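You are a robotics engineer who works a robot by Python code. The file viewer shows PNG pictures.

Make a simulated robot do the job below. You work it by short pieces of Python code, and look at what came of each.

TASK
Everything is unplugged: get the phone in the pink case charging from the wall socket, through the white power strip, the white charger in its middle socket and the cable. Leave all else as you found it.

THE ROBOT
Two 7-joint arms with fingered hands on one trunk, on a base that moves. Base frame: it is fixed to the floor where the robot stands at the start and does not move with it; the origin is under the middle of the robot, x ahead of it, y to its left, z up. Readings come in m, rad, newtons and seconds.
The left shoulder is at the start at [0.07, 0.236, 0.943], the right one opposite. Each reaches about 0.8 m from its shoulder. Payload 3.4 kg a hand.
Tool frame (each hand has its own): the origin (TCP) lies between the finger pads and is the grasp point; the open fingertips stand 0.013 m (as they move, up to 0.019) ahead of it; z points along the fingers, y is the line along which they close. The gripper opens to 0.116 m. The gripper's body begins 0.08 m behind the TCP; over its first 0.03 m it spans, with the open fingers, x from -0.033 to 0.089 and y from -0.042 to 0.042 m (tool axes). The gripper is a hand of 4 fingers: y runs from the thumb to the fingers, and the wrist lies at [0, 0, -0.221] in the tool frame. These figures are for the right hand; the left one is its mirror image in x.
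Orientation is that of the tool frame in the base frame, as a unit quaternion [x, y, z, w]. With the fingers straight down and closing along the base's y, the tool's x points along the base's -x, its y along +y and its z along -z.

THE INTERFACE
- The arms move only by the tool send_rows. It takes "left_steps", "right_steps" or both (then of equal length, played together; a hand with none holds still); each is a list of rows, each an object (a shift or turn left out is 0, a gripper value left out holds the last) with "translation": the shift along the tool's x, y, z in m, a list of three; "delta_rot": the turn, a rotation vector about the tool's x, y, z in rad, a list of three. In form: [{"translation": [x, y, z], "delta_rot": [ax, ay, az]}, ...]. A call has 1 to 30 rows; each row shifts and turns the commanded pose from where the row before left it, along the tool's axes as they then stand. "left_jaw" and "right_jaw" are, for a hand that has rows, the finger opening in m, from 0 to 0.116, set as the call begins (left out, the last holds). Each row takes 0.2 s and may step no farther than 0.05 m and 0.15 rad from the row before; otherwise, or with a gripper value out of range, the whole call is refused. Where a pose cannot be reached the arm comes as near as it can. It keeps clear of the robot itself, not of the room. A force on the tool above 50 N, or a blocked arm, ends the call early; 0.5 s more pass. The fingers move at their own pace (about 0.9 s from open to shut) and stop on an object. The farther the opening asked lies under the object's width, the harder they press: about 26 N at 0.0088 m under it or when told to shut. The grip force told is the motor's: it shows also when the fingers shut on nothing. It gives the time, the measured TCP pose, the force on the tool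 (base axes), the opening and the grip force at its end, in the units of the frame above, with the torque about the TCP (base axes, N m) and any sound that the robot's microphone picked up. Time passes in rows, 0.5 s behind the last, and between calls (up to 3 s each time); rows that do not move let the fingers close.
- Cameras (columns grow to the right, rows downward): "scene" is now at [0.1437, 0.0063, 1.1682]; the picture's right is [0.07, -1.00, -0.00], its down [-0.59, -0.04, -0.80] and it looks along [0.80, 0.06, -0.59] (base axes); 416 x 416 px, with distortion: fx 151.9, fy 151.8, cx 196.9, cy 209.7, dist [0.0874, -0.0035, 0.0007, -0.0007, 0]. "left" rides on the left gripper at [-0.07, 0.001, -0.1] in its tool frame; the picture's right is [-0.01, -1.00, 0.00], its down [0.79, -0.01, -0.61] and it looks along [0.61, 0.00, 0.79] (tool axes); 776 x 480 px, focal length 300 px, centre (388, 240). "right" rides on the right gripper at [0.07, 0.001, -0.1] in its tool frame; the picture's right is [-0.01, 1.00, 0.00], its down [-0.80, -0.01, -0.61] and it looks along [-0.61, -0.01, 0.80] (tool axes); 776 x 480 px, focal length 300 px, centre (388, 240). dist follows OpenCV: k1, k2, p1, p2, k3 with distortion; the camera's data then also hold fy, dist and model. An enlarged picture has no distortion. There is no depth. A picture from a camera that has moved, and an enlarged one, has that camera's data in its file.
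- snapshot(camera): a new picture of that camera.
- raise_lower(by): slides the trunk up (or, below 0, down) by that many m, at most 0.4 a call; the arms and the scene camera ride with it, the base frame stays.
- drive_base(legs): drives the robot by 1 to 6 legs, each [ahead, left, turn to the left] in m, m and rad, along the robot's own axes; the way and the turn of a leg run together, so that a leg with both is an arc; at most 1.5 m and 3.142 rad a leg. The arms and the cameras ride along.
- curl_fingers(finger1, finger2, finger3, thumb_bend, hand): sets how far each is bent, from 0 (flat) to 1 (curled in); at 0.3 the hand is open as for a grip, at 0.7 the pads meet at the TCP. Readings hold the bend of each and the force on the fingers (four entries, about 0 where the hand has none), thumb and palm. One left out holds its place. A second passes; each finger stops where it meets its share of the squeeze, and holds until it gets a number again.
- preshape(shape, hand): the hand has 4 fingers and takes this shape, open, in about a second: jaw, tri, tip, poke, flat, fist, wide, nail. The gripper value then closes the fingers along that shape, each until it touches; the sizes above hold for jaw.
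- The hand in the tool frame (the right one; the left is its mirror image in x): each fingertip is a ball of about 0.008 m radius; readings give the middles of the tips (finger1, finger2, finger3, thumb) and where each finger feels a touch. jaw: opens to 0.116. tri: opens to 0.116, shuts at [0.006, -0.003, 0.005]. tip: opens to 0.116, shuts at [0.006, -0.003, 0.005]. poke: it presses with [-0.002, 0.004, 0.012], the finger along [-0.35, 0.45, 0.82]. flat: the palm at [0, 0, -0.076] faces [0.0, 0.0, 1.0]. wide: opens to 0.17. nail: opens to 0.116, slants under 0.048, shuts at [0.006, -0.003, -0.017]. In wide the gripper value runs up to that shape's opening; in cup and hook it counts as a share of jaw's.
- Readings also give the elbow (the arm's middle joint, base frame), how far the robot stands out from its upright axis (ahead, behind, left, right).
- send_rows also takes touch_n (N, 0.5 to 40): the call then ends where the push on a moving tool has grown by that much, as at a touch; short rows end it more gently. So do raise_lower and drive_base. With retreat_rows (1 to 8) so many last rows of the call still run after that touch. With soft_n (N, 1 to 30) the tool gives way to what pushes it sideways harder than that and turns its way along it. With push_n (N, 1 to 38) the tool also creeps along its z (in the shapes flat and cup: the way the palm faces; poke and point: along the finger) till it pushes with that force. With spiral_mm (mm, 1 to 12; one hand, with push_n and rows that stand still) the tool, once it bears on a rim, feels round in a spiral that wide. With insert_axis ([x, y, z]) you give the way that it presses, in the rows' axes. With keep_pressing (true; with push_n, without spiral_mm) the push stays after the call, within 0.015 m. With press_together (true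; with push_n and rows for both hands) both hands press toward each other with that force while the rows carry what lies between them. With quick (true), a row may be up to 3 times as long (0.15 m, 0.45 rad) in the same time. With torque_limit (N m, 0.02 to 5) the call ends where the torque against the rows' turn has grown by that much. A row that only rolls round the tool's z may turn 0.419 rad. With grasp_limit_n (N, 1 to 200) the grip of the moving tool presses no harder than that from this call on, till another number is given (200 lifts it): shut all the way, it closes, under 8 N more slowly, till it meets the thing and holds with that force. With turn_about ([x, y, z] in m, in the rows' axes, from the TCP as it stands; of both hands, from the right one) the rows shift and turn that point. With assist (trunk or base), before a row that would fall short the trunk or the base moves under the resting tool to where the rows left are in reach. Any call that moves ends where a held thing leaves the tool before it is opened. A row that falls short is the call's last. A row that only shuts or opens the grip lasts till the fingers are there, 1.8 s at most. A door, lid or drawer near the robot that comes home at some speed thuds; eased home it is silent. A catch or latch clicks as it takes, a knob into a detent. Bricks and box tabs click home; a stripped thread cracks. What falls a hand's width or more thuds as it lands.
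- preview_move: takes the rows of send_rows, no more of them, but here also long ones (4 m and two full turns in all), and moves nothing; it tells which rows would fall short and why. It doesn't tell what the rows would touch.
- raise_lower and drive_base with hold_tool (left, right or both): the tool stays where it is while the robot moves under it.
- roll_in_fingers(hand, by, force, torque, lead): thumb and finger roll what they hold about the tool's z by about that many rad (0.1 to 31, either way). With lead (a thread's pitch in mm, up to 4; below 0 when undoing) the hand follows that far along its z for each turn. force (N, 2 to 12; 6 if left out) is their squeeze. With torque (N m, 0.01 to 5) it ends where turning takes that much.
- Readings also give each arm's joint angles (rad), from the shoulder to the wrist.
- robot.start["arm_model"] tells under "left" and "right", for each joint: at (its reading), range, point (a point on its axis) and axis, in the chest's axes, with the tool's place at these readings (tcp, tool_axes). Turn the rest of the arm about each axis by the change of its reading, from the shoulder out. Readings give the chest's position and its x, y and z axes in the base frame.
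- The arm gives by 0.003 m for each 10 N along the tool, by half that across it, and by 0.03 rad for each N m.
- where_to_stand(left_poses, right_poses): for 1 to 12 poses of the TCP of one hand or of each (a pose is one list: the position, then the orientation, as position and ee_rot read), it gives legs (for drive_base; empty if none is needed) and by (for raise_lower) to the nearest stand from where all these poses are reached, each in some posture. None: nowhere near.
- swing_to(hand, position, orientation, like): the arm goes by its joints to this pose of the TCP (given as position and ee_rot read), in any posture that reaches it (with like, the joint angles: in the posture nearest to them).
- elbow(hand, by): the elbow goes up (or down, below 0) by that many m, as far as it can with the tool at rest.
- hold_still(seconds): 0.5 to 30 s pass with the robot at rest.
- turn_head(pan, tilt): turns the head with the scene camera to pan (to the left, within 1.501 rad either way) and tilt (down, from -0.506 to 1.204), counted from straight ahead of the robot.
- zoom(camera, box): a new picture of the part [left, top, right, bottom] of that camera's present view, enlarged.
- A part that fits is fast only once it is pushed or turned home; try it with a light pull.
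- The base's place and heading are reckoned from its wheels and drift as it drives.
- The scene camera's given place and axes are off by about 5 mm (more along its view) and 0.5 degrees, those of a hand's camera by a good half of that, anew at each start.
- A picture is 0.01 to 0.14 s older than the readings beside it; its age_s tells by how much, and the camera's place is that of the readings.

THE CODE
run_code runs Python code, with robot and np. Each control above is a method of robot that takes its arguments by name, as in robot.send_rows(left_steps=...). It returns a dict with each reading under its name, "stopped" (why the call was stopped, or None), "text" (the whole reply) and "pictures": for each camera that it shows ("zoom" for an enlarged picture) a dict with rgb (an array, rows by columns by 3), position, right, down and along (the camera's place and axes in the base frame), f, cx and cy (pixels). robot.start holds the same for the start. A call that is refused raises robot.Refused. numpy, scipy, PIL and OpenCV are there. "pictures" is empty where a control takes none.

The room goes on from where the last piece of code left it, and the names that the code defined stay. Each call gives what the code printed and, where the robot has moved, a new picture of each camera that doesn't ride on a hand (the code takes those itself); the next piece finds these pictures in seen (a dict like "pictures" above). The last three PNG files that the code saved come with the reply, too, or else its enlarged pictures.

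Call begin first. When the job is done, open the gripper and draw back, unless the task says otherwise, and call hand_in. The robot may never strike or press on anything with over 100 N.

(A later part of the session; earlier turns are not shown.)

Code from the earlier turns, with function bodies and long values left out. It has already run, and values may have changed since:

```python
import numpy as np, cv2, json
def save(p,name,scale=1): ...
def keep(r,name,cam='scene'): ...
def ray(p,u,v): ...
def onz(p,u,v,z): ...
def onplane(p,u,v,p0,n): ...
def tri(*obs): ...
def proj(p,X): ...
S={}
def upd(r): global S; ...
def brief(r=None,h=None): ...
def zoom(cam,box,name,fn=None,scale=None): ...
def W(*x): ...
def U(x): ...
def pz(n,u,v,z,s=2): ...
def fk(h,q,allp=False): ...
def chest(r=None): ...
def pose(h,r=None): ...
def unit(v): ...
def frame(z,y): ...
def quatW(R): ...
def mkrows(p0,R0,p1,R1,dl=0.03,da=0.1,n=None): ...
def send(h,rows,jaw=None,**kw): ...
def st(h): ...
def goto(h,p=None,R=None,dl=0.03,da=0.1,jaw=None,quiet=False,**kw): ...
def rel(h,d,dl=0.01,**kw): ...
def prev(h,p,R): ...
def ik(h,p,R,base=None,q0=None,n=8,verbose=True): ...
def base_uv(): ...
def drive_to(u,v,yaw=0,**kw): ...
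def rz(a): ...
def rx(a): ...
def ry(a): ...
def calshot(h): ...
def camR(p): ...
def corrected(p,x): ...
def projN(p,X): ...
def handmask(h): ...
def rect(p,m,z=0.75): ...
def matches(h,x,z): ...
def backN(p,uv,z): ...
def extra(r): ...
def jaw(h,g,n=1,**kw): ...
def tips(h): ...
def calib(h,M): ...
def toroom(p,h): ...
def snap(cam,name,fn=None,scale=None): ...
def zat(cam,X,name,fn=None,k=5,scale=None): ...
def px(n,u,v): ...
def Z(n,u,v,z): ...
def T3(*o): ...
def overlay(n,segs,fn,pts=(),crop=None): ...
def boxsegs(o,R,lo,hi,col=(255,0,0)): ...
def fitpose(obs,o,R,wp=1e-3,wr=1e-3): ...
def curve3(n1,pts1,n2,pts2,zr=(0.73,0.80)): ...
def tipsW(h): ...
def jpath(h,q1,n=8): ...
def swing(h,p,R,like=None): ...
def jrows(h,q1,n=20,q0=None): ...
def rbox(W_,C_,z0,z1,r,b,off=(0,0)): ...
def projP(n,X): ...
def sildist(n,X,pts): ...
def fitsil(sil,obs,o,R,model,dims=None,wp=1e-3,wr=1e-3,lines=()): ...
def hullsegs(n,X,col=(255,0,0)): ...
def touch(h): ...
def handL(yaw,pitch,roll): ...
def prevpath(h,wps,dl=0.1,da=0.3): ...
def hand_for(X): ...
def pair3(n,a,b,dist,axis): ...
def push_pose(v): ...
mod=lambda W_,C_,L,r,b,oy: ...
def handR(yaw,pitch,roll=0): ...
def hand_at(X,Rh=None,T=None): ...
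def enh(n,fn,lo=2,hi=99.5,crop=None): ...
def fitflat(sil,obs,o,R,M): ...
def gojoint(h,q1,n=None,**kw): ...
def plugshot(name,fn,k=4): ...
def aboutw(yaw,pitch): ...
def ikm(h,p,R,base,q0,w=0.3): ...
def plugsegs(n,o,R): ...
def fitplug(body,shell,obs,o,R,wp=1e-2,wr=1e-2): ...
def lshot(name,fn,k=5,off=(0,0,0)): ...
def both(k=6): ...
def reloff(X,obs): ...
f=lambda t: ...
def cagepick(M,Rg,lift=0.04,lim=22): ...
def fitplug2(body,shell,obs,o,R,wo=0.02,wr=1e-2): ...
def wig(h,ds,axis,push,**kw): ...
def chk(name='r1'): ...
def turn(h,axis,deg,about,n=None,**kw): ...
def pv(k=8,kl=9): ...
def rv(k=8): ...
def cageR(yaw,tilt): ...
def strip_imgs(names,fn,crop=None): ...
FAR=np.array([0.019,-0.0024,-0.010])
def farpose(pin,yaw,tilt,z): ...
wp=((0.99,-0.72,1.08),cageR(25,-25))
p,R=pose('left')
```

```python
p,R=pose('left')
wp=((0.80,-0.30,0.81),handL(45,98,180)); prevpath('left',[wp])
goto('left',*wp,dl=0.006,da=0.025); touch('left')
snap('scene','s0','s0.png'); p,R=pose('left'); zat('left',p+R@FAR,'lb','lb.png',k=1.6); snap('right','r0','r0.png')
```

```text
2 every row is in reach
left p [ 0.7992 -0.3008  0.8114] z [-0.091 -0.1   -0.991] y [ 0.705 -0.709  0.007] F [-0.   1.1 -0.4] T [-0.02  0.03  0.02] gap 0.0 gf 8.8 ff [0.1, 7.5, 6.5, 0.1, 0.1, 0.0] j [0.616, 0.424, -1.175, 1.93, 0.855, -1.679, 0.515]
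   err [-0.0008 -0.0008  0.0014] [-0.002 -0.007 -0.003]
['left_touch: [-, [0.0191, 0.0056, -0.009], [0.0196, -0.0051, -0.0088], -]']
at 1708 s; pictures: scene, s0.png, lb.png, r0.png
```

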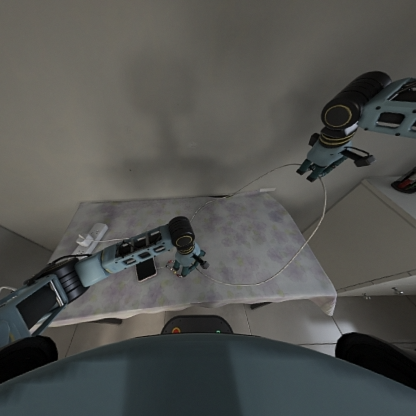

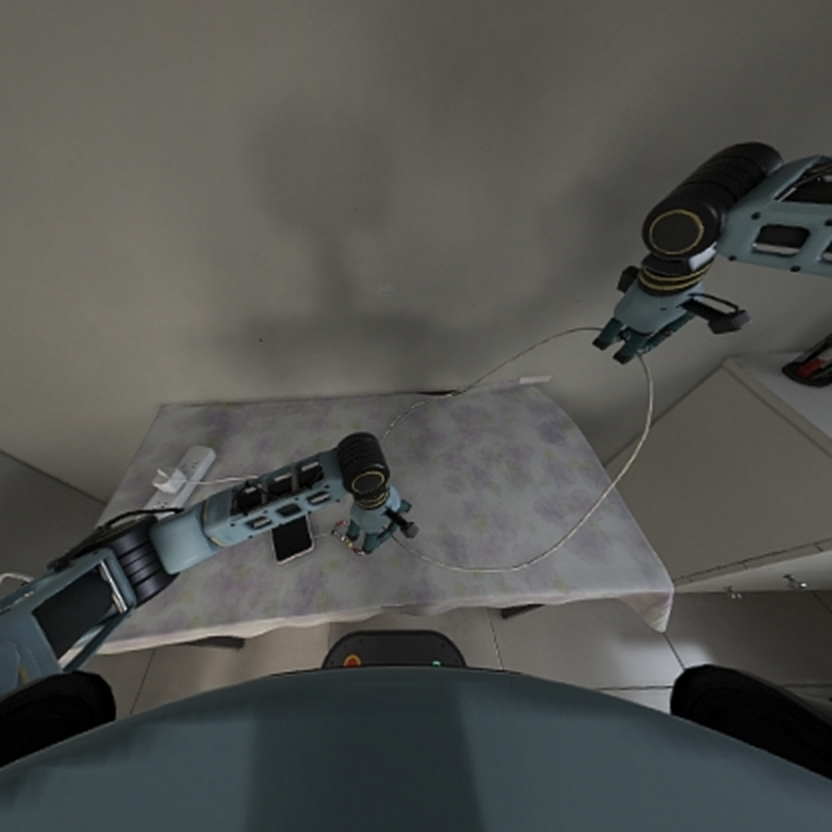

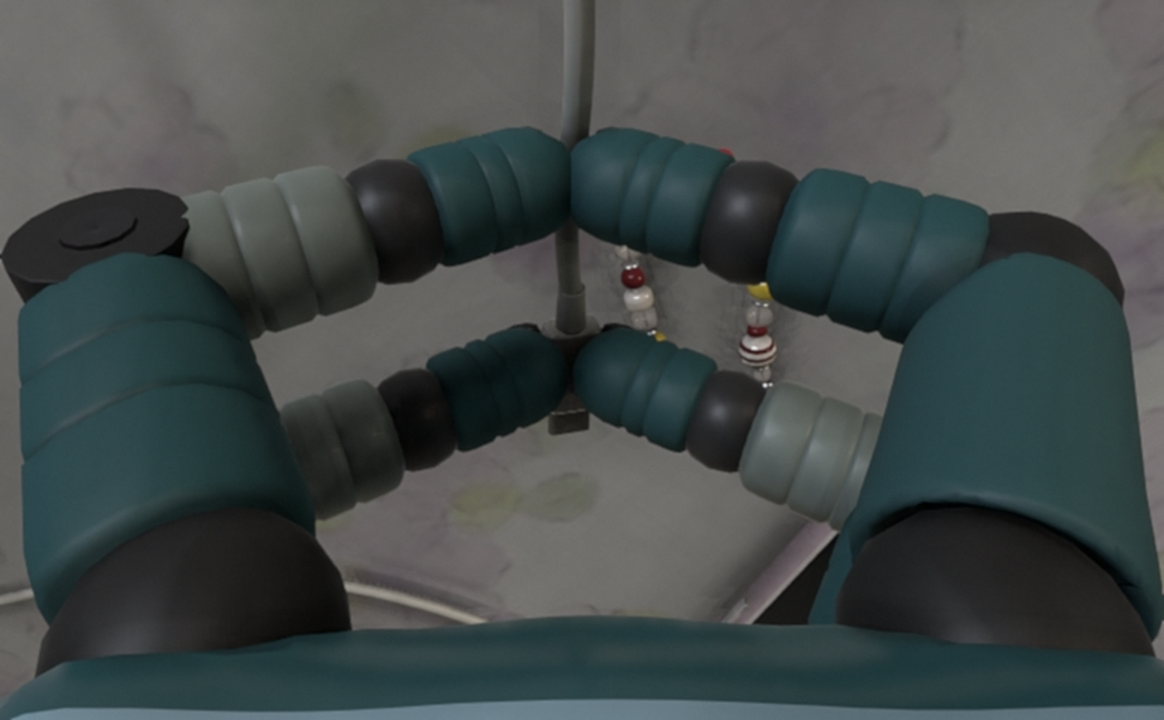

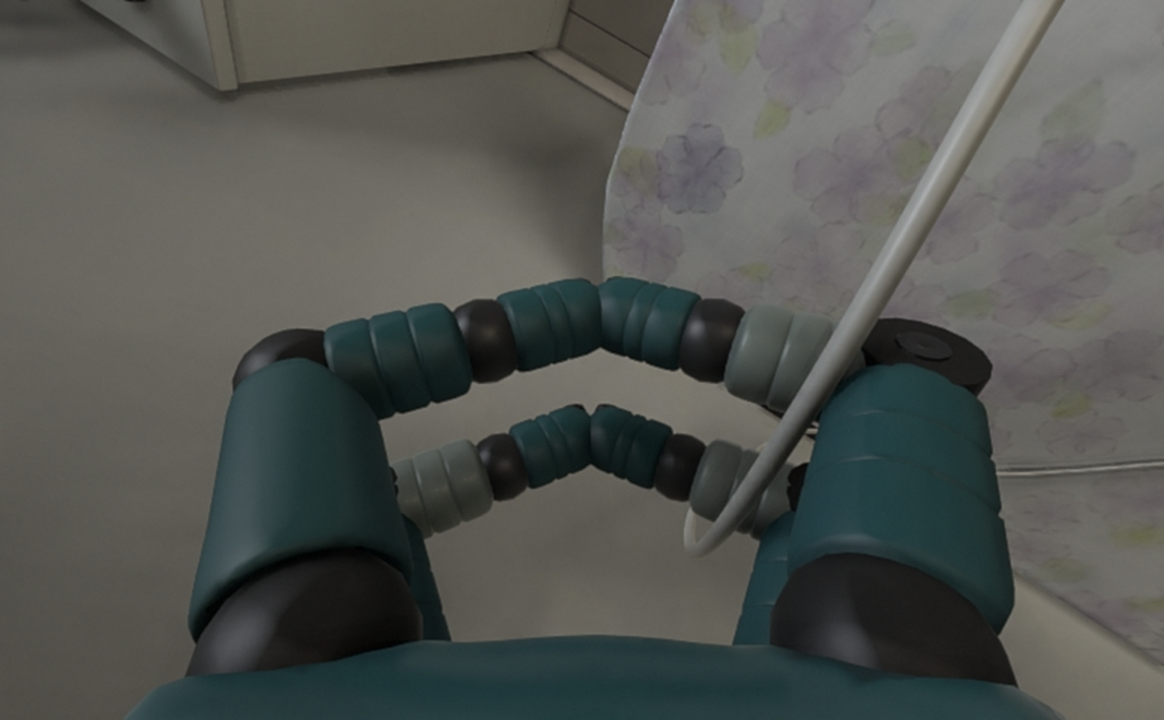

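```python
p,R=pose('left'); X=p+R@FAR
def holdpose(X,yaw,pitch):
    R=handL(yaw,pitch,180); return np.array(X)-R@FAR,R
w1=holdpose([0.83,-0.31,0.83],75,100); w2=holdpose([0.83,-0.31,0.83],75,122)
prevpath('left',[w1,w2])
goto('left',*w1,dl=0.006,da=0.03,quiet=True); goto('left',*w2,dl=0.006,da=0.03); touch('left')
p,R=pose('left'); zat('left',p+R@FAR,'lb','lb.png',k=1.6); zat('scene',p,'sa','sa.png',k=4)
```

```text
4 every row is in reach
left p [ 0.8283 -0.3306  0.8306] z [-0.137 -0.507 -0.851] y [ 0.967 -0.257 -0.002] F [ 0.4 -0.6  0.5] T [ 0.01 -0.01 -0.01] gap 0.0 gf 8.3 ff [0.0, 7.5, 6.3, 0.0, 0.0, 0.0] j [0.417, 0.476, -0.869, 1.902, 1.044, -1.407, 0.737]
   err [ 0.0015  0.0007 -0.001 ] [0.006 0.001 0.002]
['left_touch: [-, [0.0193, 0.0043, -0.0085], [0.0197, -0.0052, -0.0091], -]']
at 1718 s; pictures: scene, lb.png, sa.png
```

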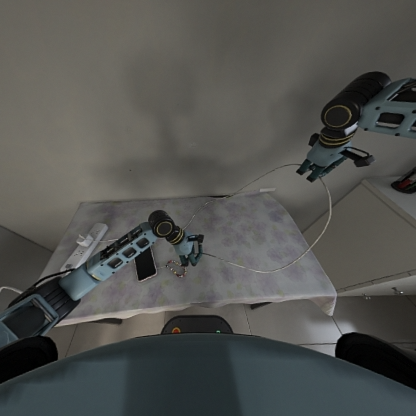

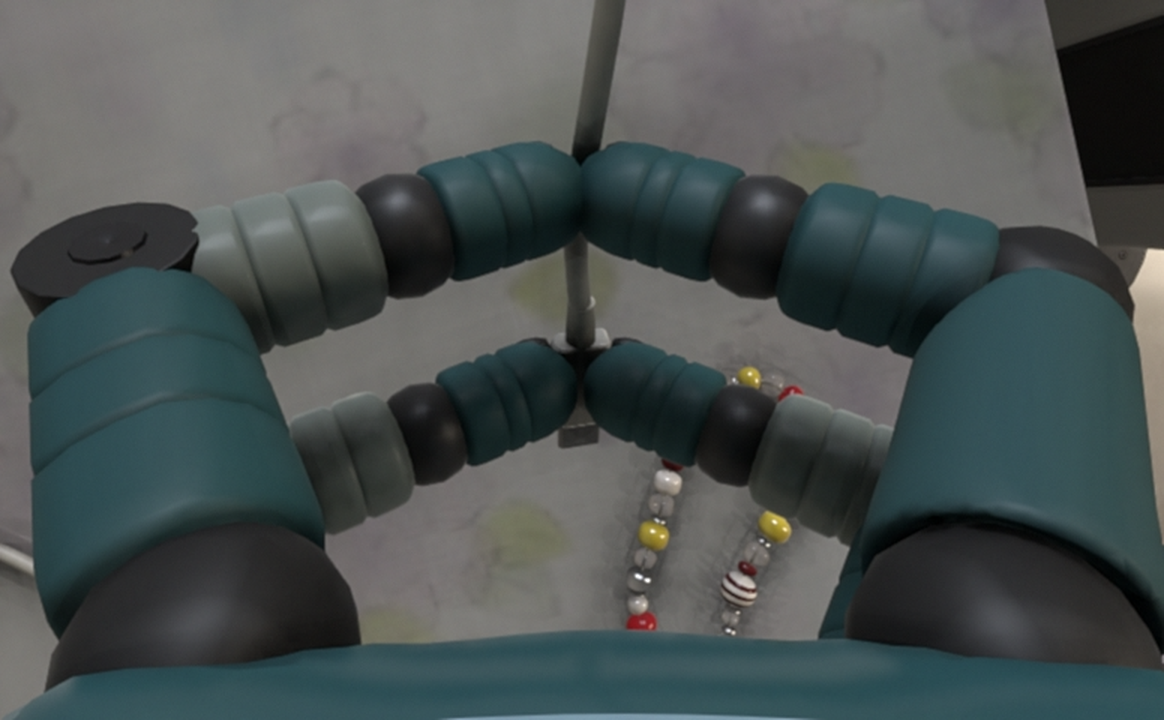

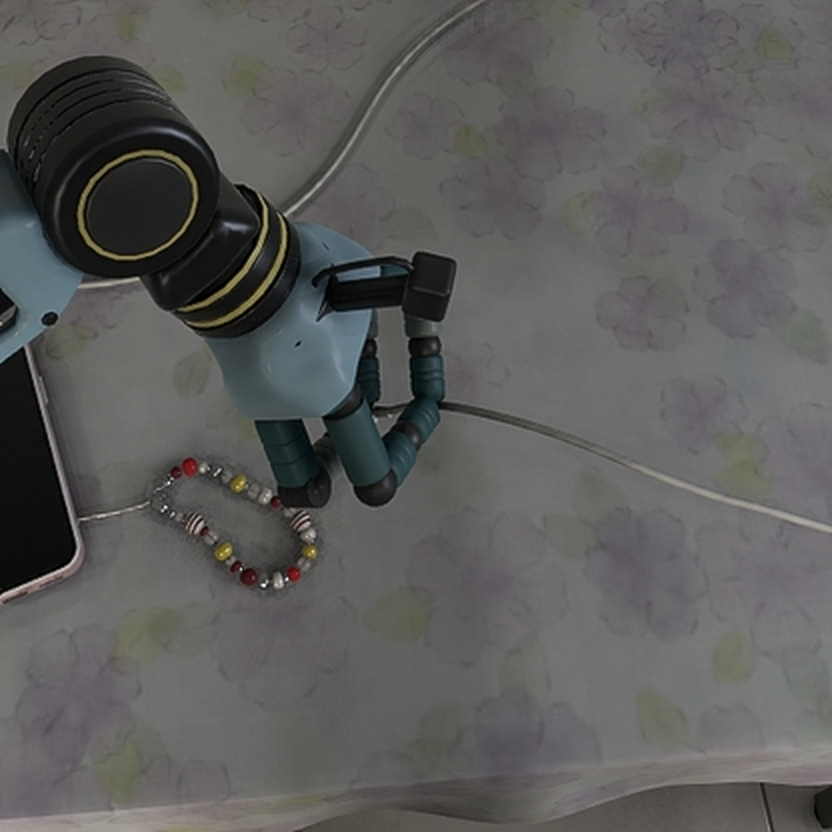

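```python
w=holdpose([0.85,-0.36,0.773],72,118)
goto('left',*w,dl=0.005,da=0.03,touch_n=3); touch('left')
print([ (k,v) for k,v in S.items() if k.startswith('left') and ('bend' in k or 'curl' in k or 'tip' in k)])
print([k for k in S if k.startswith('left')])
```

```text
left p [ 0.8452 -0.3807  0.7733] z [-0.144 -0.449 -0.882] y [ 0.951 -0.309  0.002] F [ 0.5 -0.  -0.2] T [-0.02  0.01  0.  ] gap 0.0 gf 8.4 ff [0.0, 7.5, 6.4, 0.0, 0.1, 0.0] j [0.494, 0.26, -0.993, 1.571, 0.935, -1.335, 0.641]
   err [-0.0005  0.0004  0.0002] [-0.003 -0.001 -0.   ]
['left_touch: [-, [0.0186, 0.0058, -0.0093], [0.0197, -0.0058, -0.0087], -]']
[('left_bend', [0.75, 0.75, 0.75, 0.56]), ('left_fingertips', [[-0.0185, 0.0066, -0.0175], [0.0189, 0.0081, -0.0174], [0.0183, -0.0081, -0.0165], [-0.0198, -0.0061, -0.016]])]
['left_position', 'left_ee_rot', 'left_force', 'left_torque', 'left_finger_gap', 'left_finger_force', 'left_shape', 'left_bend', 'left_finger forces', 'left_fingertips', 'left_touch', 'left_joint angles', 'left_elbow', "left joints allow a turn about the tool's z of"]
at 1724 s; pictures: scene
```

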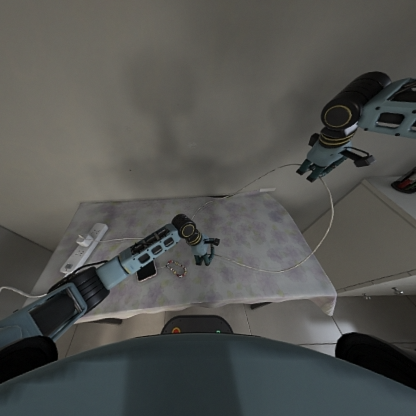

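```python
w=holdpose([0.85,-0.36,0.762],70,105)
goto('left',*w,dl=0.004,da=0.03,quiet=True)
r=rel('left',(0,0,-0.005),dl=0.0015,touch_n=3)
jaw('left',0.014,6,grasp_limit_n=5)
r=rel('left',(0,0,-0.006),dl=0.0015,touch_n=3)
p,R=pose('left'); print(p+R@FAR); zat('left',p+R@FAR,'lb','lb.png',k=2); zat('scene',p,'sa','sa.png',k=6)
```

```text
left p [ 0.8455 -0.3795  0.7535] z [-0.085 -0.242 -0.966] y [ 0.941 -0.338  0.002] F [-0.1 -0.6  0.2] T [ 0.03 -0.    0.01] gap 0.0 gf 8.6 ff [0.0, 7.6, 6.8, 0.0, 0.0, 0.1] j [0.565, 0.169, -1.114, 1.492, 0.764, -1.433, 0.742]
left p [ 0.8452 -0.3806  0.7478] z [-0.087 -0.242 -0.966] y [ 0.941 -0.338 -0.   ] F [-1.1  0.7  1.7] T [ 0.04 -0.01  0.  ] gap 0.0147 gf 0.0 ff [0.0, 0.8, 1.2, 0.1, 0.0, 0.1] j [0.562, 0.162, -1.119, 1.475, 0.761, -1.421, 0.737]
[ 0.85   -0.3601  0.7526]
at 1734 s; pictures: scene, lb.png, sa.png
```

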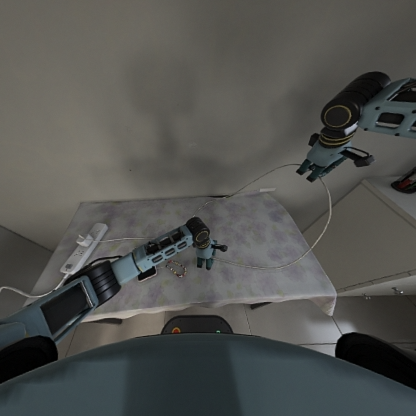

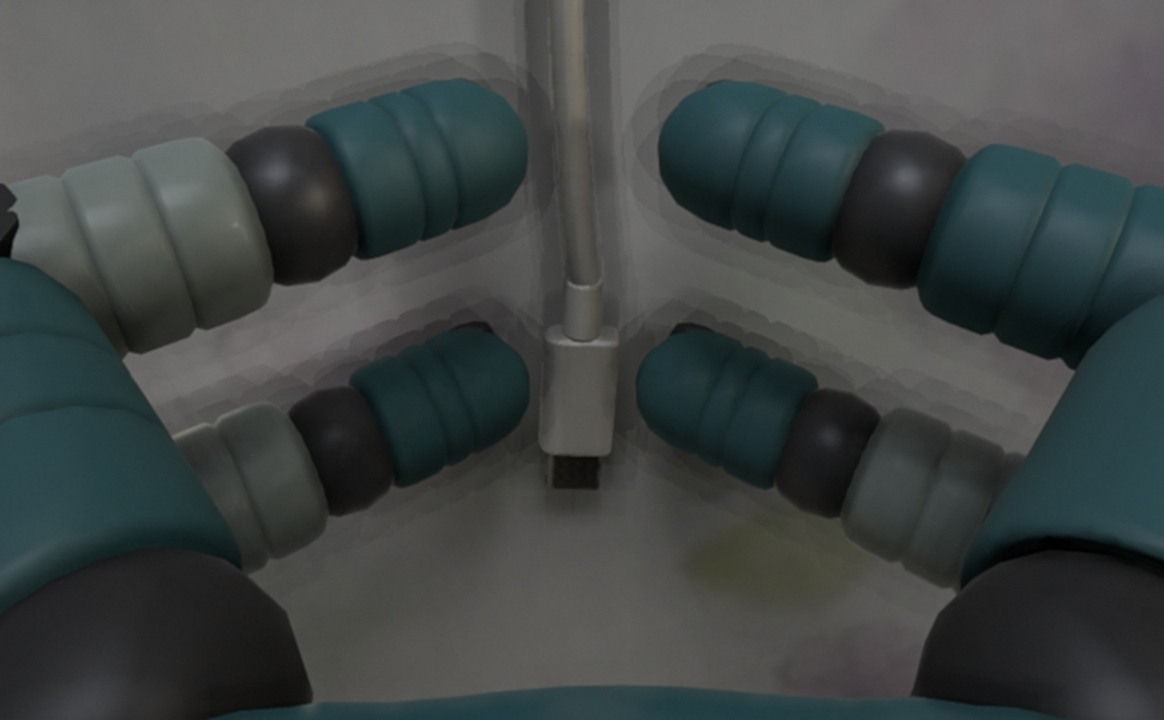

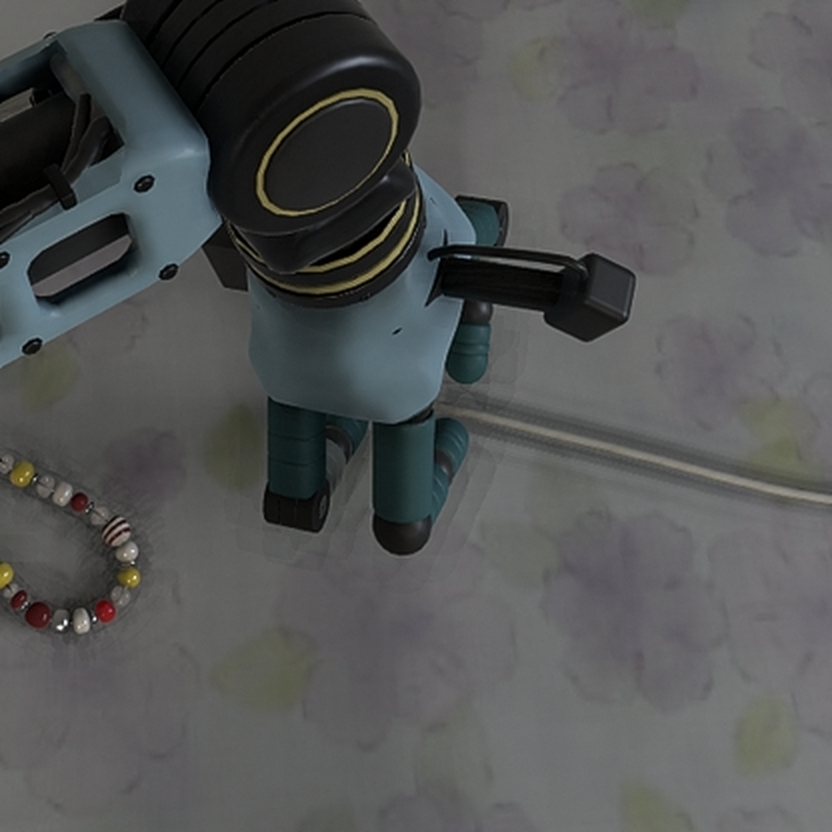

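```python
r=send('left',[{}]*2,push_n=3)
r=send('left',[{}]*10,0.0,grasp_limit_n=5,push_n=3); st('left'); touch('left')
jaw('left',0.0,3,grasp_limit_n=12); st('left')
rel('left',(0,0,0.006),dl=0.002); touch('left')
p,R=pose('left'); X=p+R@FAR
goto('left',*holdpose(X,45,105),dl=0.004,da=0.03); touch('left')
p,R=pose('left'); zat('left',p+R@FAR,'lb','lb.png',k=2)
```

```text
left p [ 0.8455 -0.3801  0.748 ] z [-0.086 -0.241 -0.967] y [ 0.941 -0.338  0.001] F [ 0.5 -0.4  3. ] T [ 0.03 -0.06 -0.02] gap 0.0 gf 5.2 ff [0.0, 5.5, 5.0, 0.1, 0.0, 0.1] j [0.562, 0.164, -1.117, 1.477, 0.759, -1.421, 0.737]
['left_touch: [-, [0.0186, 0.0049, -0.0121], [0.0198, -0.0042, -0.0134], -]']
left p [ 0.8454 -0.3801  0.7481] z [-0.086 -0.241 -0.967] y [ 0.941 -0.338  0.001] F [ 0.1 -0.7  1.8] T [ 0.07 -0.02 -0.01] gap 0.0 gf 5.1 ff [0.1, 5.5, 4.9, 0.0, 0.0, 0.0] j [0.562, 0.164, -1.117, 1.477, 0.759, -1.421, 0.737]
left p [ 0.8455 -0.3801  0.7534] z [-0.085 -0.242 -0.966] y [ 0.941 -0.338  0.002] F [-0.6 -0.3  0.5] T [ 0.01 -0.02 -0.01] gap 0.0 gf 11.4 ff [0.0, 6.9, 6.9, 0.0, 0.0, 0.1] j [0.564, 0.166, -1.114, 1.494, 0.763, -1.435, 0.744]
['left_touch: [-, [0.0204, 0.0063, -0.0088], [0.0198, -0.0049, -0.0094], -]']
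left p [ 0.8363 -0.3767  0.7528] z [-0.182 -0.182 -0.966] y [ 0.704 -0.71   0.001] F [-0.4 -0.4  0.1] T [ 0.01 -0.02  0.01] gap 0.0 gf 12.0 ff [0.0, 8.7, 8.9, 0.0, 0.0, 0.0] j [0.648, 0.141, -1.176, 1.408, 0.892, -1.485, 0.318]
   err [-0.0009 -0.0006 -0.0006] [ 0.001 -0.002 -0.004]
['left_touch: [-, [0.0212, 0.0058, -0.0093], [0.021, -0.0051, -0.0094], -]']
at 1746 s; pictures: scene, lb.png
```

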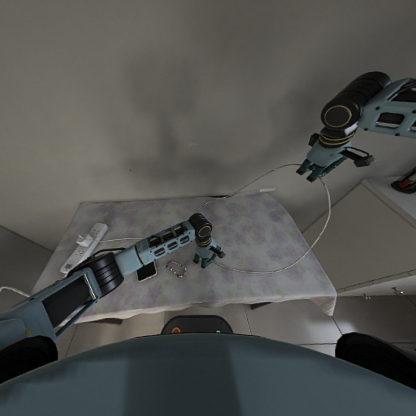

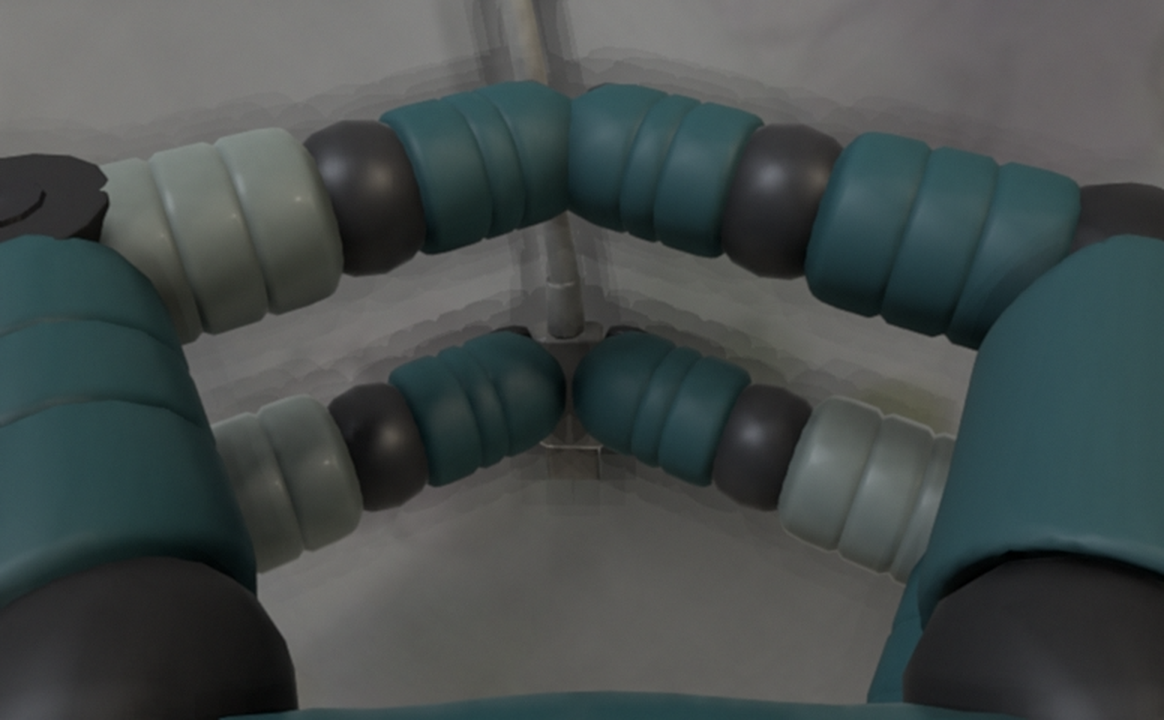

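```python
p,R=pose('left'); X=p+R@FAR
goto('left',*holdpose(X,20,105),dl=0.004,da=0.03); touch('left')
p,R=pose('left'); zat('left',p+R@FAR,'lb','lb.png',k=1.5); zat('scene',p,'sa','sa.png',k=5)
```

```text
left p [ 0.8304 -0.3692  0.753 ] z [-0.249 -0.09  -0.964] y [ 0.344 -0.939 -0.001] F [-0.2  0.8  0. ] T [ 0.03 -0.    0.02] gap 0.0 gf 12.2 ff [0.0, 8.7, 8.9, 0.0, 0.0, 0.1] j [0.723, 0.106, -1.243, 1.328, 0.976, -1.546, -0.089]
   err [-0.0002  0.0005  0.0002] [-0.001  0.006  0.002]
['left_touch: [-, [0.022, 0.0058, -0.0095], [0.0212, -0.0049, -0.0094], -]']
at 1753 s; pictures: scene, lb.png, sa.png
```

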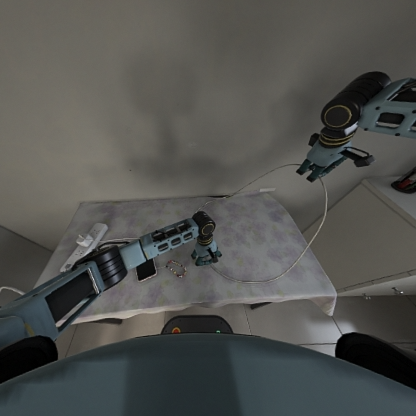

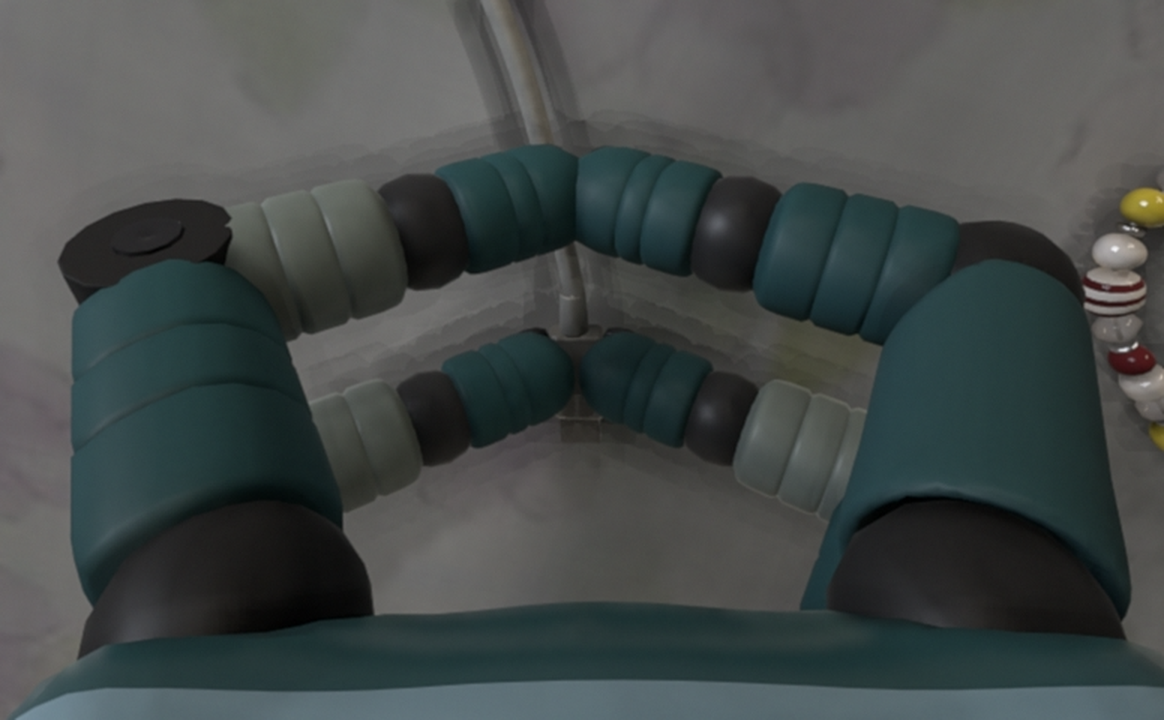

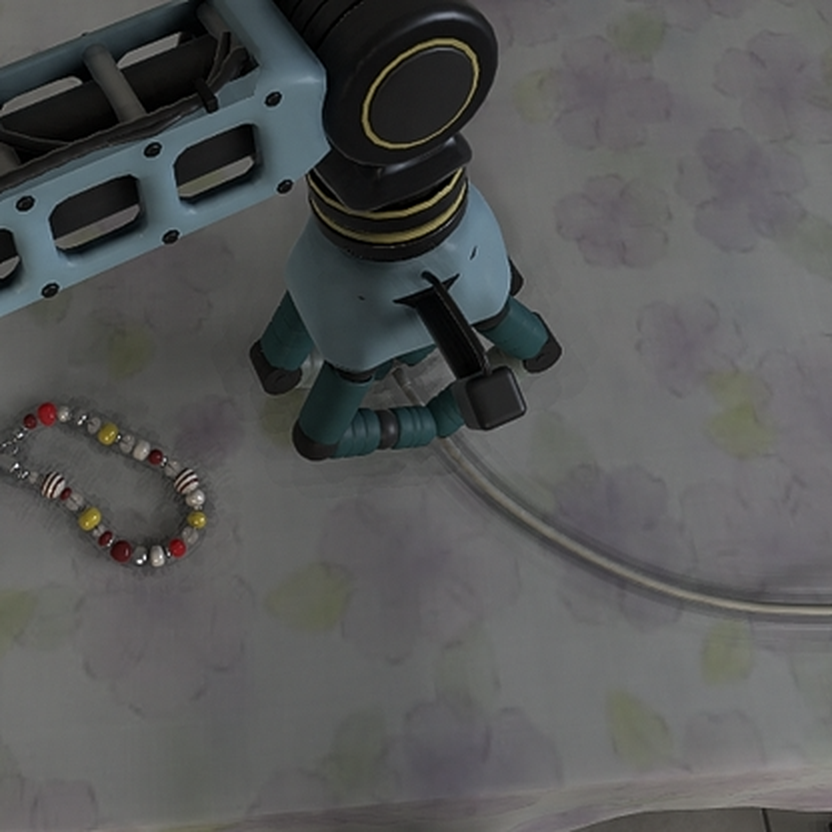

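```python
b1=Z('lb',1115,292,0.756); b2=Z('sa',187,481,0.756); off=b2-b1; print(b1,b2,off)
for uv in [(500,5),(522,75),(543,140),(568,265),(572,297)]:
    print(uv,[ (z,projP('sa',Z('lb',*uv,z)+off).round(0).tolist()) for z in (0.753,0.76,0.767,0.774)])
p,R=pose('left'); print('near nail',p+R@[-0.019,0,-0.008],'far nail',p+R@[0.019,0,-0.008])
zat('scene',p,'sb','sb.png',k=12)
```

```text
[ 0.804  -0.2746  0.756 ] [ 0.8092 -0.272   0.756 ] [0.0052 0.0026 0.    ]
(500, 5) [(0.753, [474.0, 487.0]), (0.76, [474.0, 482.0]), (0.767, [474.0, 477.0]), (0.774, [474.0, 472.0])]
(522, 75) [(0.753, [455.0, 466.0]), (0.76, [457.0, 462.0]), (0.767, [458.0, 459.0]), (0.774, [459.0, 455.0])]
(543, 140) [(0.753, [437.0, 446.0]), (0.76, [440.0, 443.0]), (0.767, [442.0, 441.0]), (0.774, [444.0, 438.0])]
(568, 265) [(0.753, [406.0, 401.0]), (0.76, [409.0, 401.0]), (0.767, [413.0, 401.0]), (0.774, [417.0, 401.0])]
(572, 297) [(0.753, [398.0, 389.0]), (0.76, [402.0, 389.0]), (0.767, [406.0, 390.0]), (0.774, [410.0, 390.0])]
near nail [ 0.8152 -0.3748  0.7657] far nail [ 0.8496 -0.3622  0.7557]
at 1755 s; pictures: sb.png
```

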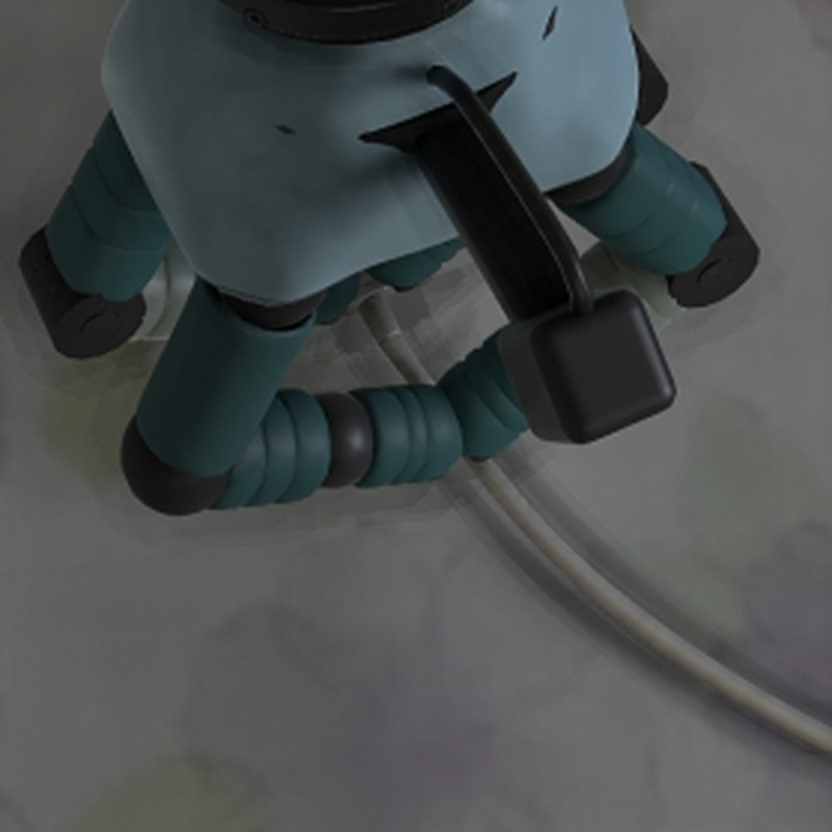

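```python
p,R=pose('left'); X=p+R@FAR+[0,0,0.01]
w=holdpose(X,20,125); prevpath('left',[w])
goto('left',*w,dl=0.004,da=0.03); touch('left')
p,R=pose('left'); zat('left',p+R@FAR,'lb','lb.png',k=1.5); zat('scene',p,'sa','sa.png',k=7)
```

```text
2 every row is in reach
left p [ 0.8316 -0.37    0.7705] z [-0.536 -0.2   -0.82 ] y [ 0.347 -0.938  0.002] F [-0.2 -0.2  0.5] T [ 0.02  0.   -0.02] gap 0.0 gf 11.5 ff [0.0, 8.6, 8.9, 0.1, 0.1, 0.0] j [0.756, 0.021, -1.093, 1.026, 1.244, -1.649, -0.337]
   err [ 0.0015 -0.0007  0.0002] [-0.001 -0.002  0.005]
['left_touch: [-, [0.0209, 0.0062, -0.0095], [0.0212, -0.0044, -0.0091], -]']
at 1762 s; pictures: scene, lb.png, sa.png
```

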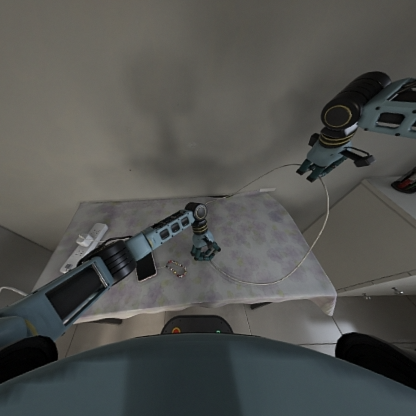

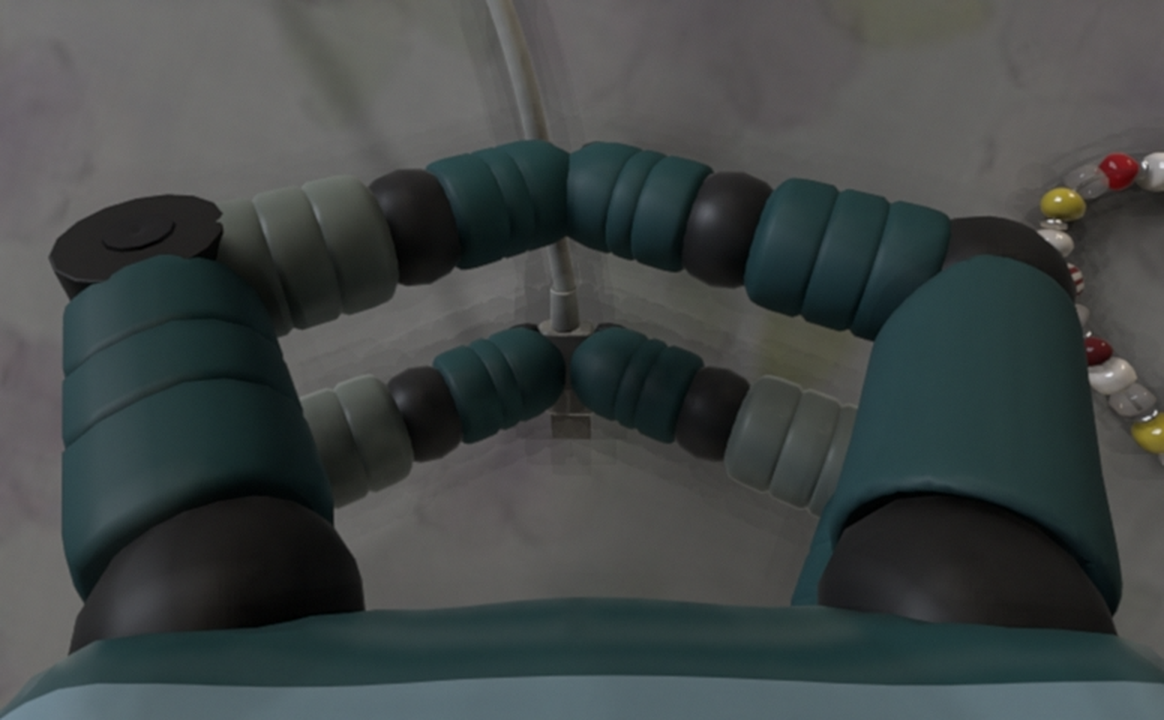

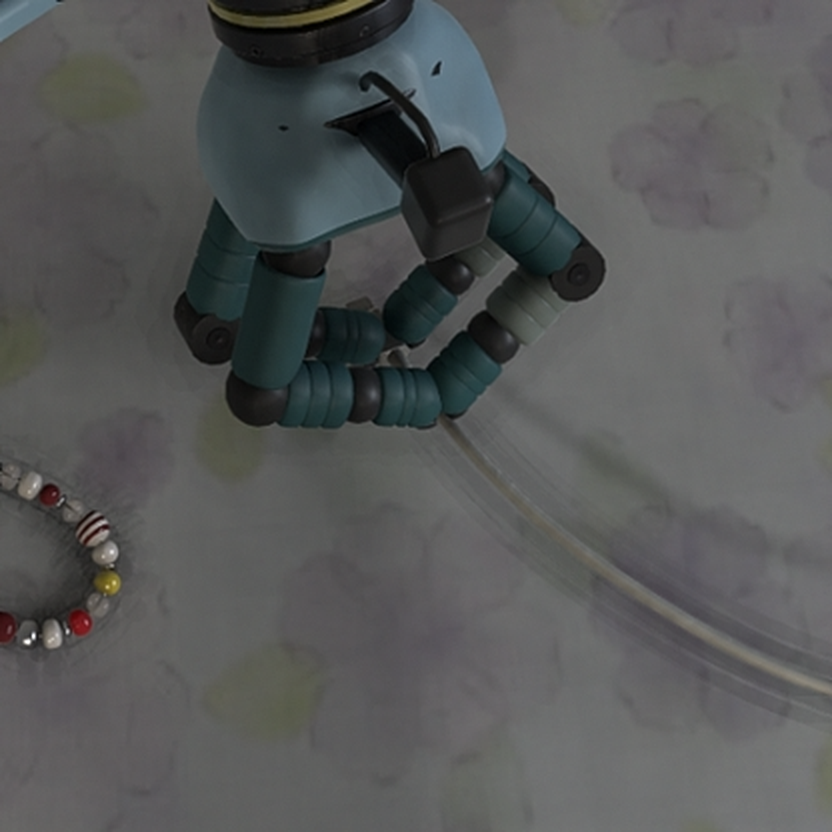

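```python
p,R=pose('left'); X=p+R@FAR
goto('left',*holdpose(X,65,105),dl=0.004,da=0.04,quiet=True)
X[2]=0.765; goto('left',*holdpose(X,65,90),dl=0.004,da=0.03,quiet=True)
r=rel('left',(0,0,-0.008),dl=0.002,touch_n=3)
jaw('left',0.015,6,grasp_limit_n=5)
r=rel('left',(0,0,-0.006),dl=0.0015,touch_n=3)
p,R=pose('left'); print(p+R@FAR); zat('left',p+R@FAR,'lb','lb.png',k=3.5)
```

```text
left p [ 0.8443 -0.3771  0.7482] z [ 0.005 -0.004 -1.   ] y [ 0.905 -0.425  0.006] F [-0.3 -0.1  0. ] T [0.01 0.   0.02] gap 0.0 gf 12.2 ff [0.1, 8.7, 9.2, 0.1, 0.1, 0.1] j [0.658, 0.058, -1.271, 1.401, 0.635, -1.569, 0.798]
STOPPED: stopped in row 4 (left hand): the force on the tool changed by as much as was asked; the commanded pose now lies on the row's line, as far along as the tool got
  >> stopped in row 4 (left hand): the force on the tool changed by as much as was asked; the commanded pose now lies on the row's line, as far along as the tool got
left p [ 0.8434 -0.3764  0.7416] z [ 0.005 -0.004 -1.   ] y [ 0.905 -0.425  0.006] F [-0.3  0.4  1.3] T [-0.02 -0.   -0.01] gap 0.0152 gf 0.0 ff [0.0, 0.0, 0.1, 0.0, 0.1, 0.1] j [0.654, 0.056, -1.272, 1.388, 0.632, -1.555, 0.791]
[ 0.8493 -0.3581  0.7516]
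at 1777 s; pictures: scene, lb.png
```

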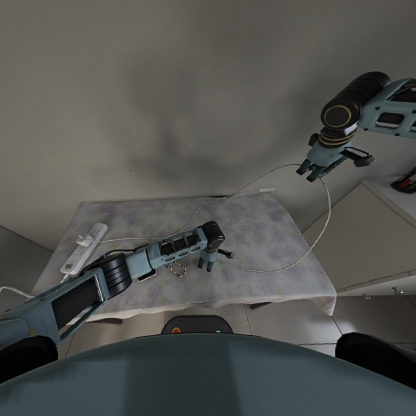

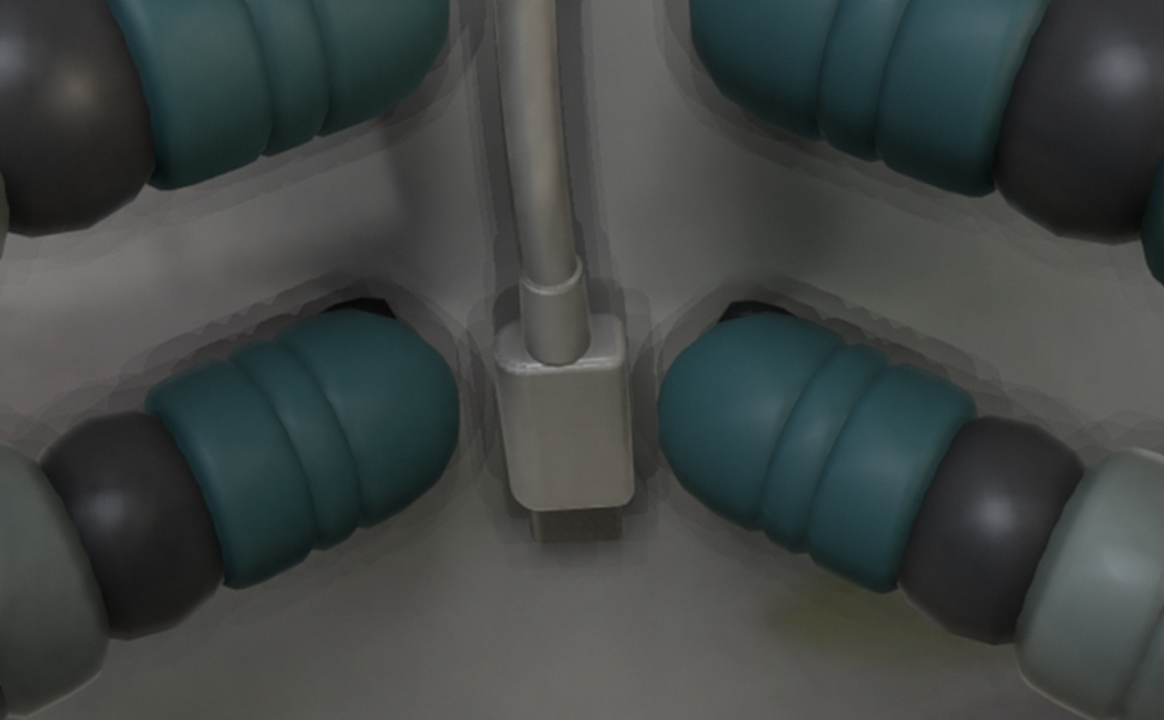

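```python
p,R=pose('left'); zt=p[2]+0.0090
for nm,uv,z in [('nail rear L',(385,300),zt+0.0005),('nail rear R',(733,304),zt+0.0005),('body rear top',(560,371),zt+0.0058),('body front top',(575,508),zt+0.0058),('tip top',(577,542),zt+0.0041),('sleeve end top',(552,288),zt+0.0052)]:
    print(nm,(R.T@(Z('lb',*uv,z)-p)*1000).round(1))
```

```text
nail rear L [13.4 13.  -9.4]
nail rear R [ 13.5 -13.8  -9.6]
body rear top [ 15.7  -0.4 -14.8]
body front top [ 31.1  -2.  -14.8]
tip top [ 37.4  -2.4 -13.2]
sleeve end top [  7.9   0.3 -14.2]
at 1777 s; pictures: none, as the robot has not moved
```

```python
p,R=pose('left')
r=send('left',[{'translation':[0.001,-0.0005,-0.0005]},{}],)
r=send('left',[{}]*3,push_n=2)
r=send('left',[{}]*10,0.0,grasp_limit_n=5,push_n=2); st('left'); touch('left')
rel('left',(0,0,0.005),dl=0.002); touch('left')
for lim in (10,16,24):
    jaw('left',0.0,4,grasp_limit_n=lim); st('left'); touch('left')
p,R=pose('left'); zat('left',p+R@FAR,'lb','lb.png',k=4); enh('lb','lb.png',0.5,99.5)
```

```text
left p [ 0.8443 -0.3769  0.743 ] z [ 0.005 -0.004 -1.   ] y [ 0.905 -0.425  0.006] F [0.3 0.1 1.5] T [-0.03  0.03  0.02] gap 0.0001 gf 5.0 ff [0.1, 3.6, 3.2, 0.1, 0.1, 0.0] j [0.654, 0.056, -1.271, 1.391, 0.632, -1.559, 0.792]
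['left_touch: [-, [0.0177, 0.0049, -0.0105], [0.0201, -0.0052, -0.0107], -]']
left p [ 0.8449 -0.377   0.7475] z [ 0.005 -0.004 -1.   ] y [ 0.905 -0.425  0.006] F [-0.3  0.6  0.5] T [-0.03  0.01  0.04] gap 0.0001 gf 4.9 ff [0.0, 2.8, 2.8, 0.1, 0.0, 0.0] j [0.656, 0.061, -1.267, 1.407, 0.634, -1.571, 0.796]
['left_touch: [-, [0.0174, 0.0051, -0.0108], [0.0195, -0.0059, -0.0115], -]']
left p [ 0.845  -0.377   0.7475] z [ 0.005 -0.004 -1.   ] y [ 0.905 -0.425  0.006] F [ 0.2 -0.9 -0.2] T [-0.02  0.02  0.02] gap 0.0001 gf 9.9 ff [0.0, 6.0, 5.9, 0.1, 0.0, 0.0] j [0.656, 0.061, -1.267, 1.407, 0.634, -1.571, 0.796]
['left_touch: [-, [0.0181, 0.005, -0.0103], [0.0202, -0.005, -0.0111], -]']
left p [ 0.8449 -0.3769  0.7474] z [ 0.005 -0.004 -1.   ] y [ 0.905 -0.425  0.006] F [ 1.1 -0.1 -0.5] T [ 0.   -0.02 -0.03] gap 0.0001 gf 15.5 ff [0.1, 11.5, 11.2, 0.0, 0.0, 0.0] j [0.656, 0.061, -1.267, 1.407, 0.634, -1.571, 0.796]
['left_touch: [-, [0.0182, 0.0048, -0.0095], [0.0205, -0.0052, -0.0096], -]']
left p [ 0.8449 -0.3769  0.7475] z [ 0.005 -0.004 -1.   ] y [ 0.905 -0.425  0.006] F [-0.3  0.3 -0.6] T [0.03 0.02 0.  ] gap 0.0001 gf 24.2 ff [0.1, 18.1, 17.8, 0.0, 0.1, 0.0] j [0.656, 0.061, -1.267, 1.407, 0.634, -1.571, 0.796]
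['left_touch: [-, [0.0191, 0.0045, -0.0099], [0.0194, -0.0052, -0.01], -]']
at 1788 s; pictures: scene, lb.png
```

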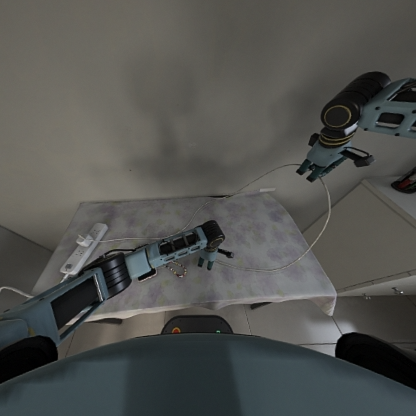

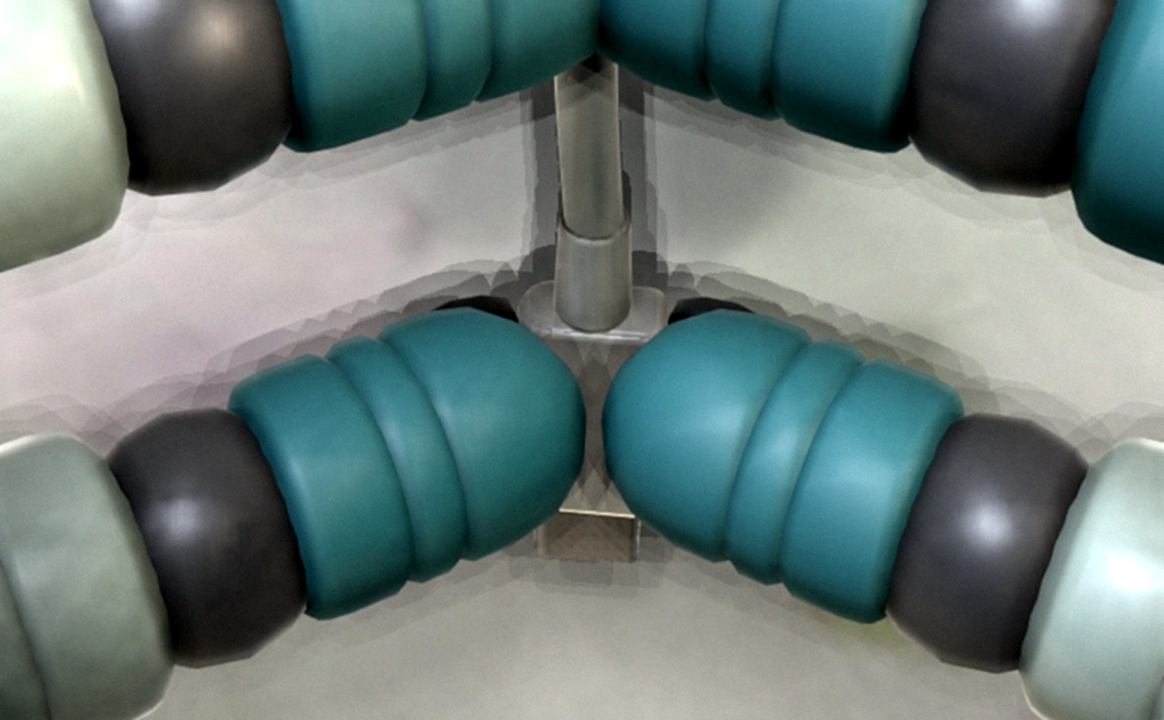

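```python
rel('left',(0,0,0.04),dl=0.006)
goto('left',(0.78,-0.27,0.79),handL(55,90,180),dl=0.006,da=0.03,quiet=True)
wp=((0.96,-0.76,0.94),cageR(15,-10)); prevpath('right',[wp])
goto('right',*wp,dl=0.006,da=0.03)
wp=((0.735,-0.17,0.79),handL(35,90,180)); prevpath('left',[wp])
snap('scene','s0','s0.png')
```

```text
left p [ 0.8443 -0.3764  0.7868] z [ 0.005 -0.004 -1.   ] y [ 0.905 -0.425  0.006] F [-0.5 -0.2  0.2] T [-0.01 -0.   -0.02] gap 0.0001 gf 24.1 ff [0.1, 18.2, 18.2, 0.1, 0.0, 0.1] j [0.686, 0.072, -1.23, 1.511, 0.661, -1.679, 0.826]
2 every row is in reach
right p [ 0.9597 -0.7605  0.9405] z [ 0.049 -0.171 -0.984] y [-0.253  0.951 -0.178] F [-0.4 -0.4  0.9] T [ 0.01 -0.01  0.01] gap 0.0 gf 22.2 ff [0.0, 0.1, 0.0, 0.0, 0.0, 0.1] j [-0.942, 2.169, 0.548, 1.555, 1.754, -1.127, -1.471]
   err [-0.0003 -0.0005  0.0005] [-0.003 -0.005 -0.001]
2 every row is in reach
at 1802 s; pictures: scene, s0.png
```

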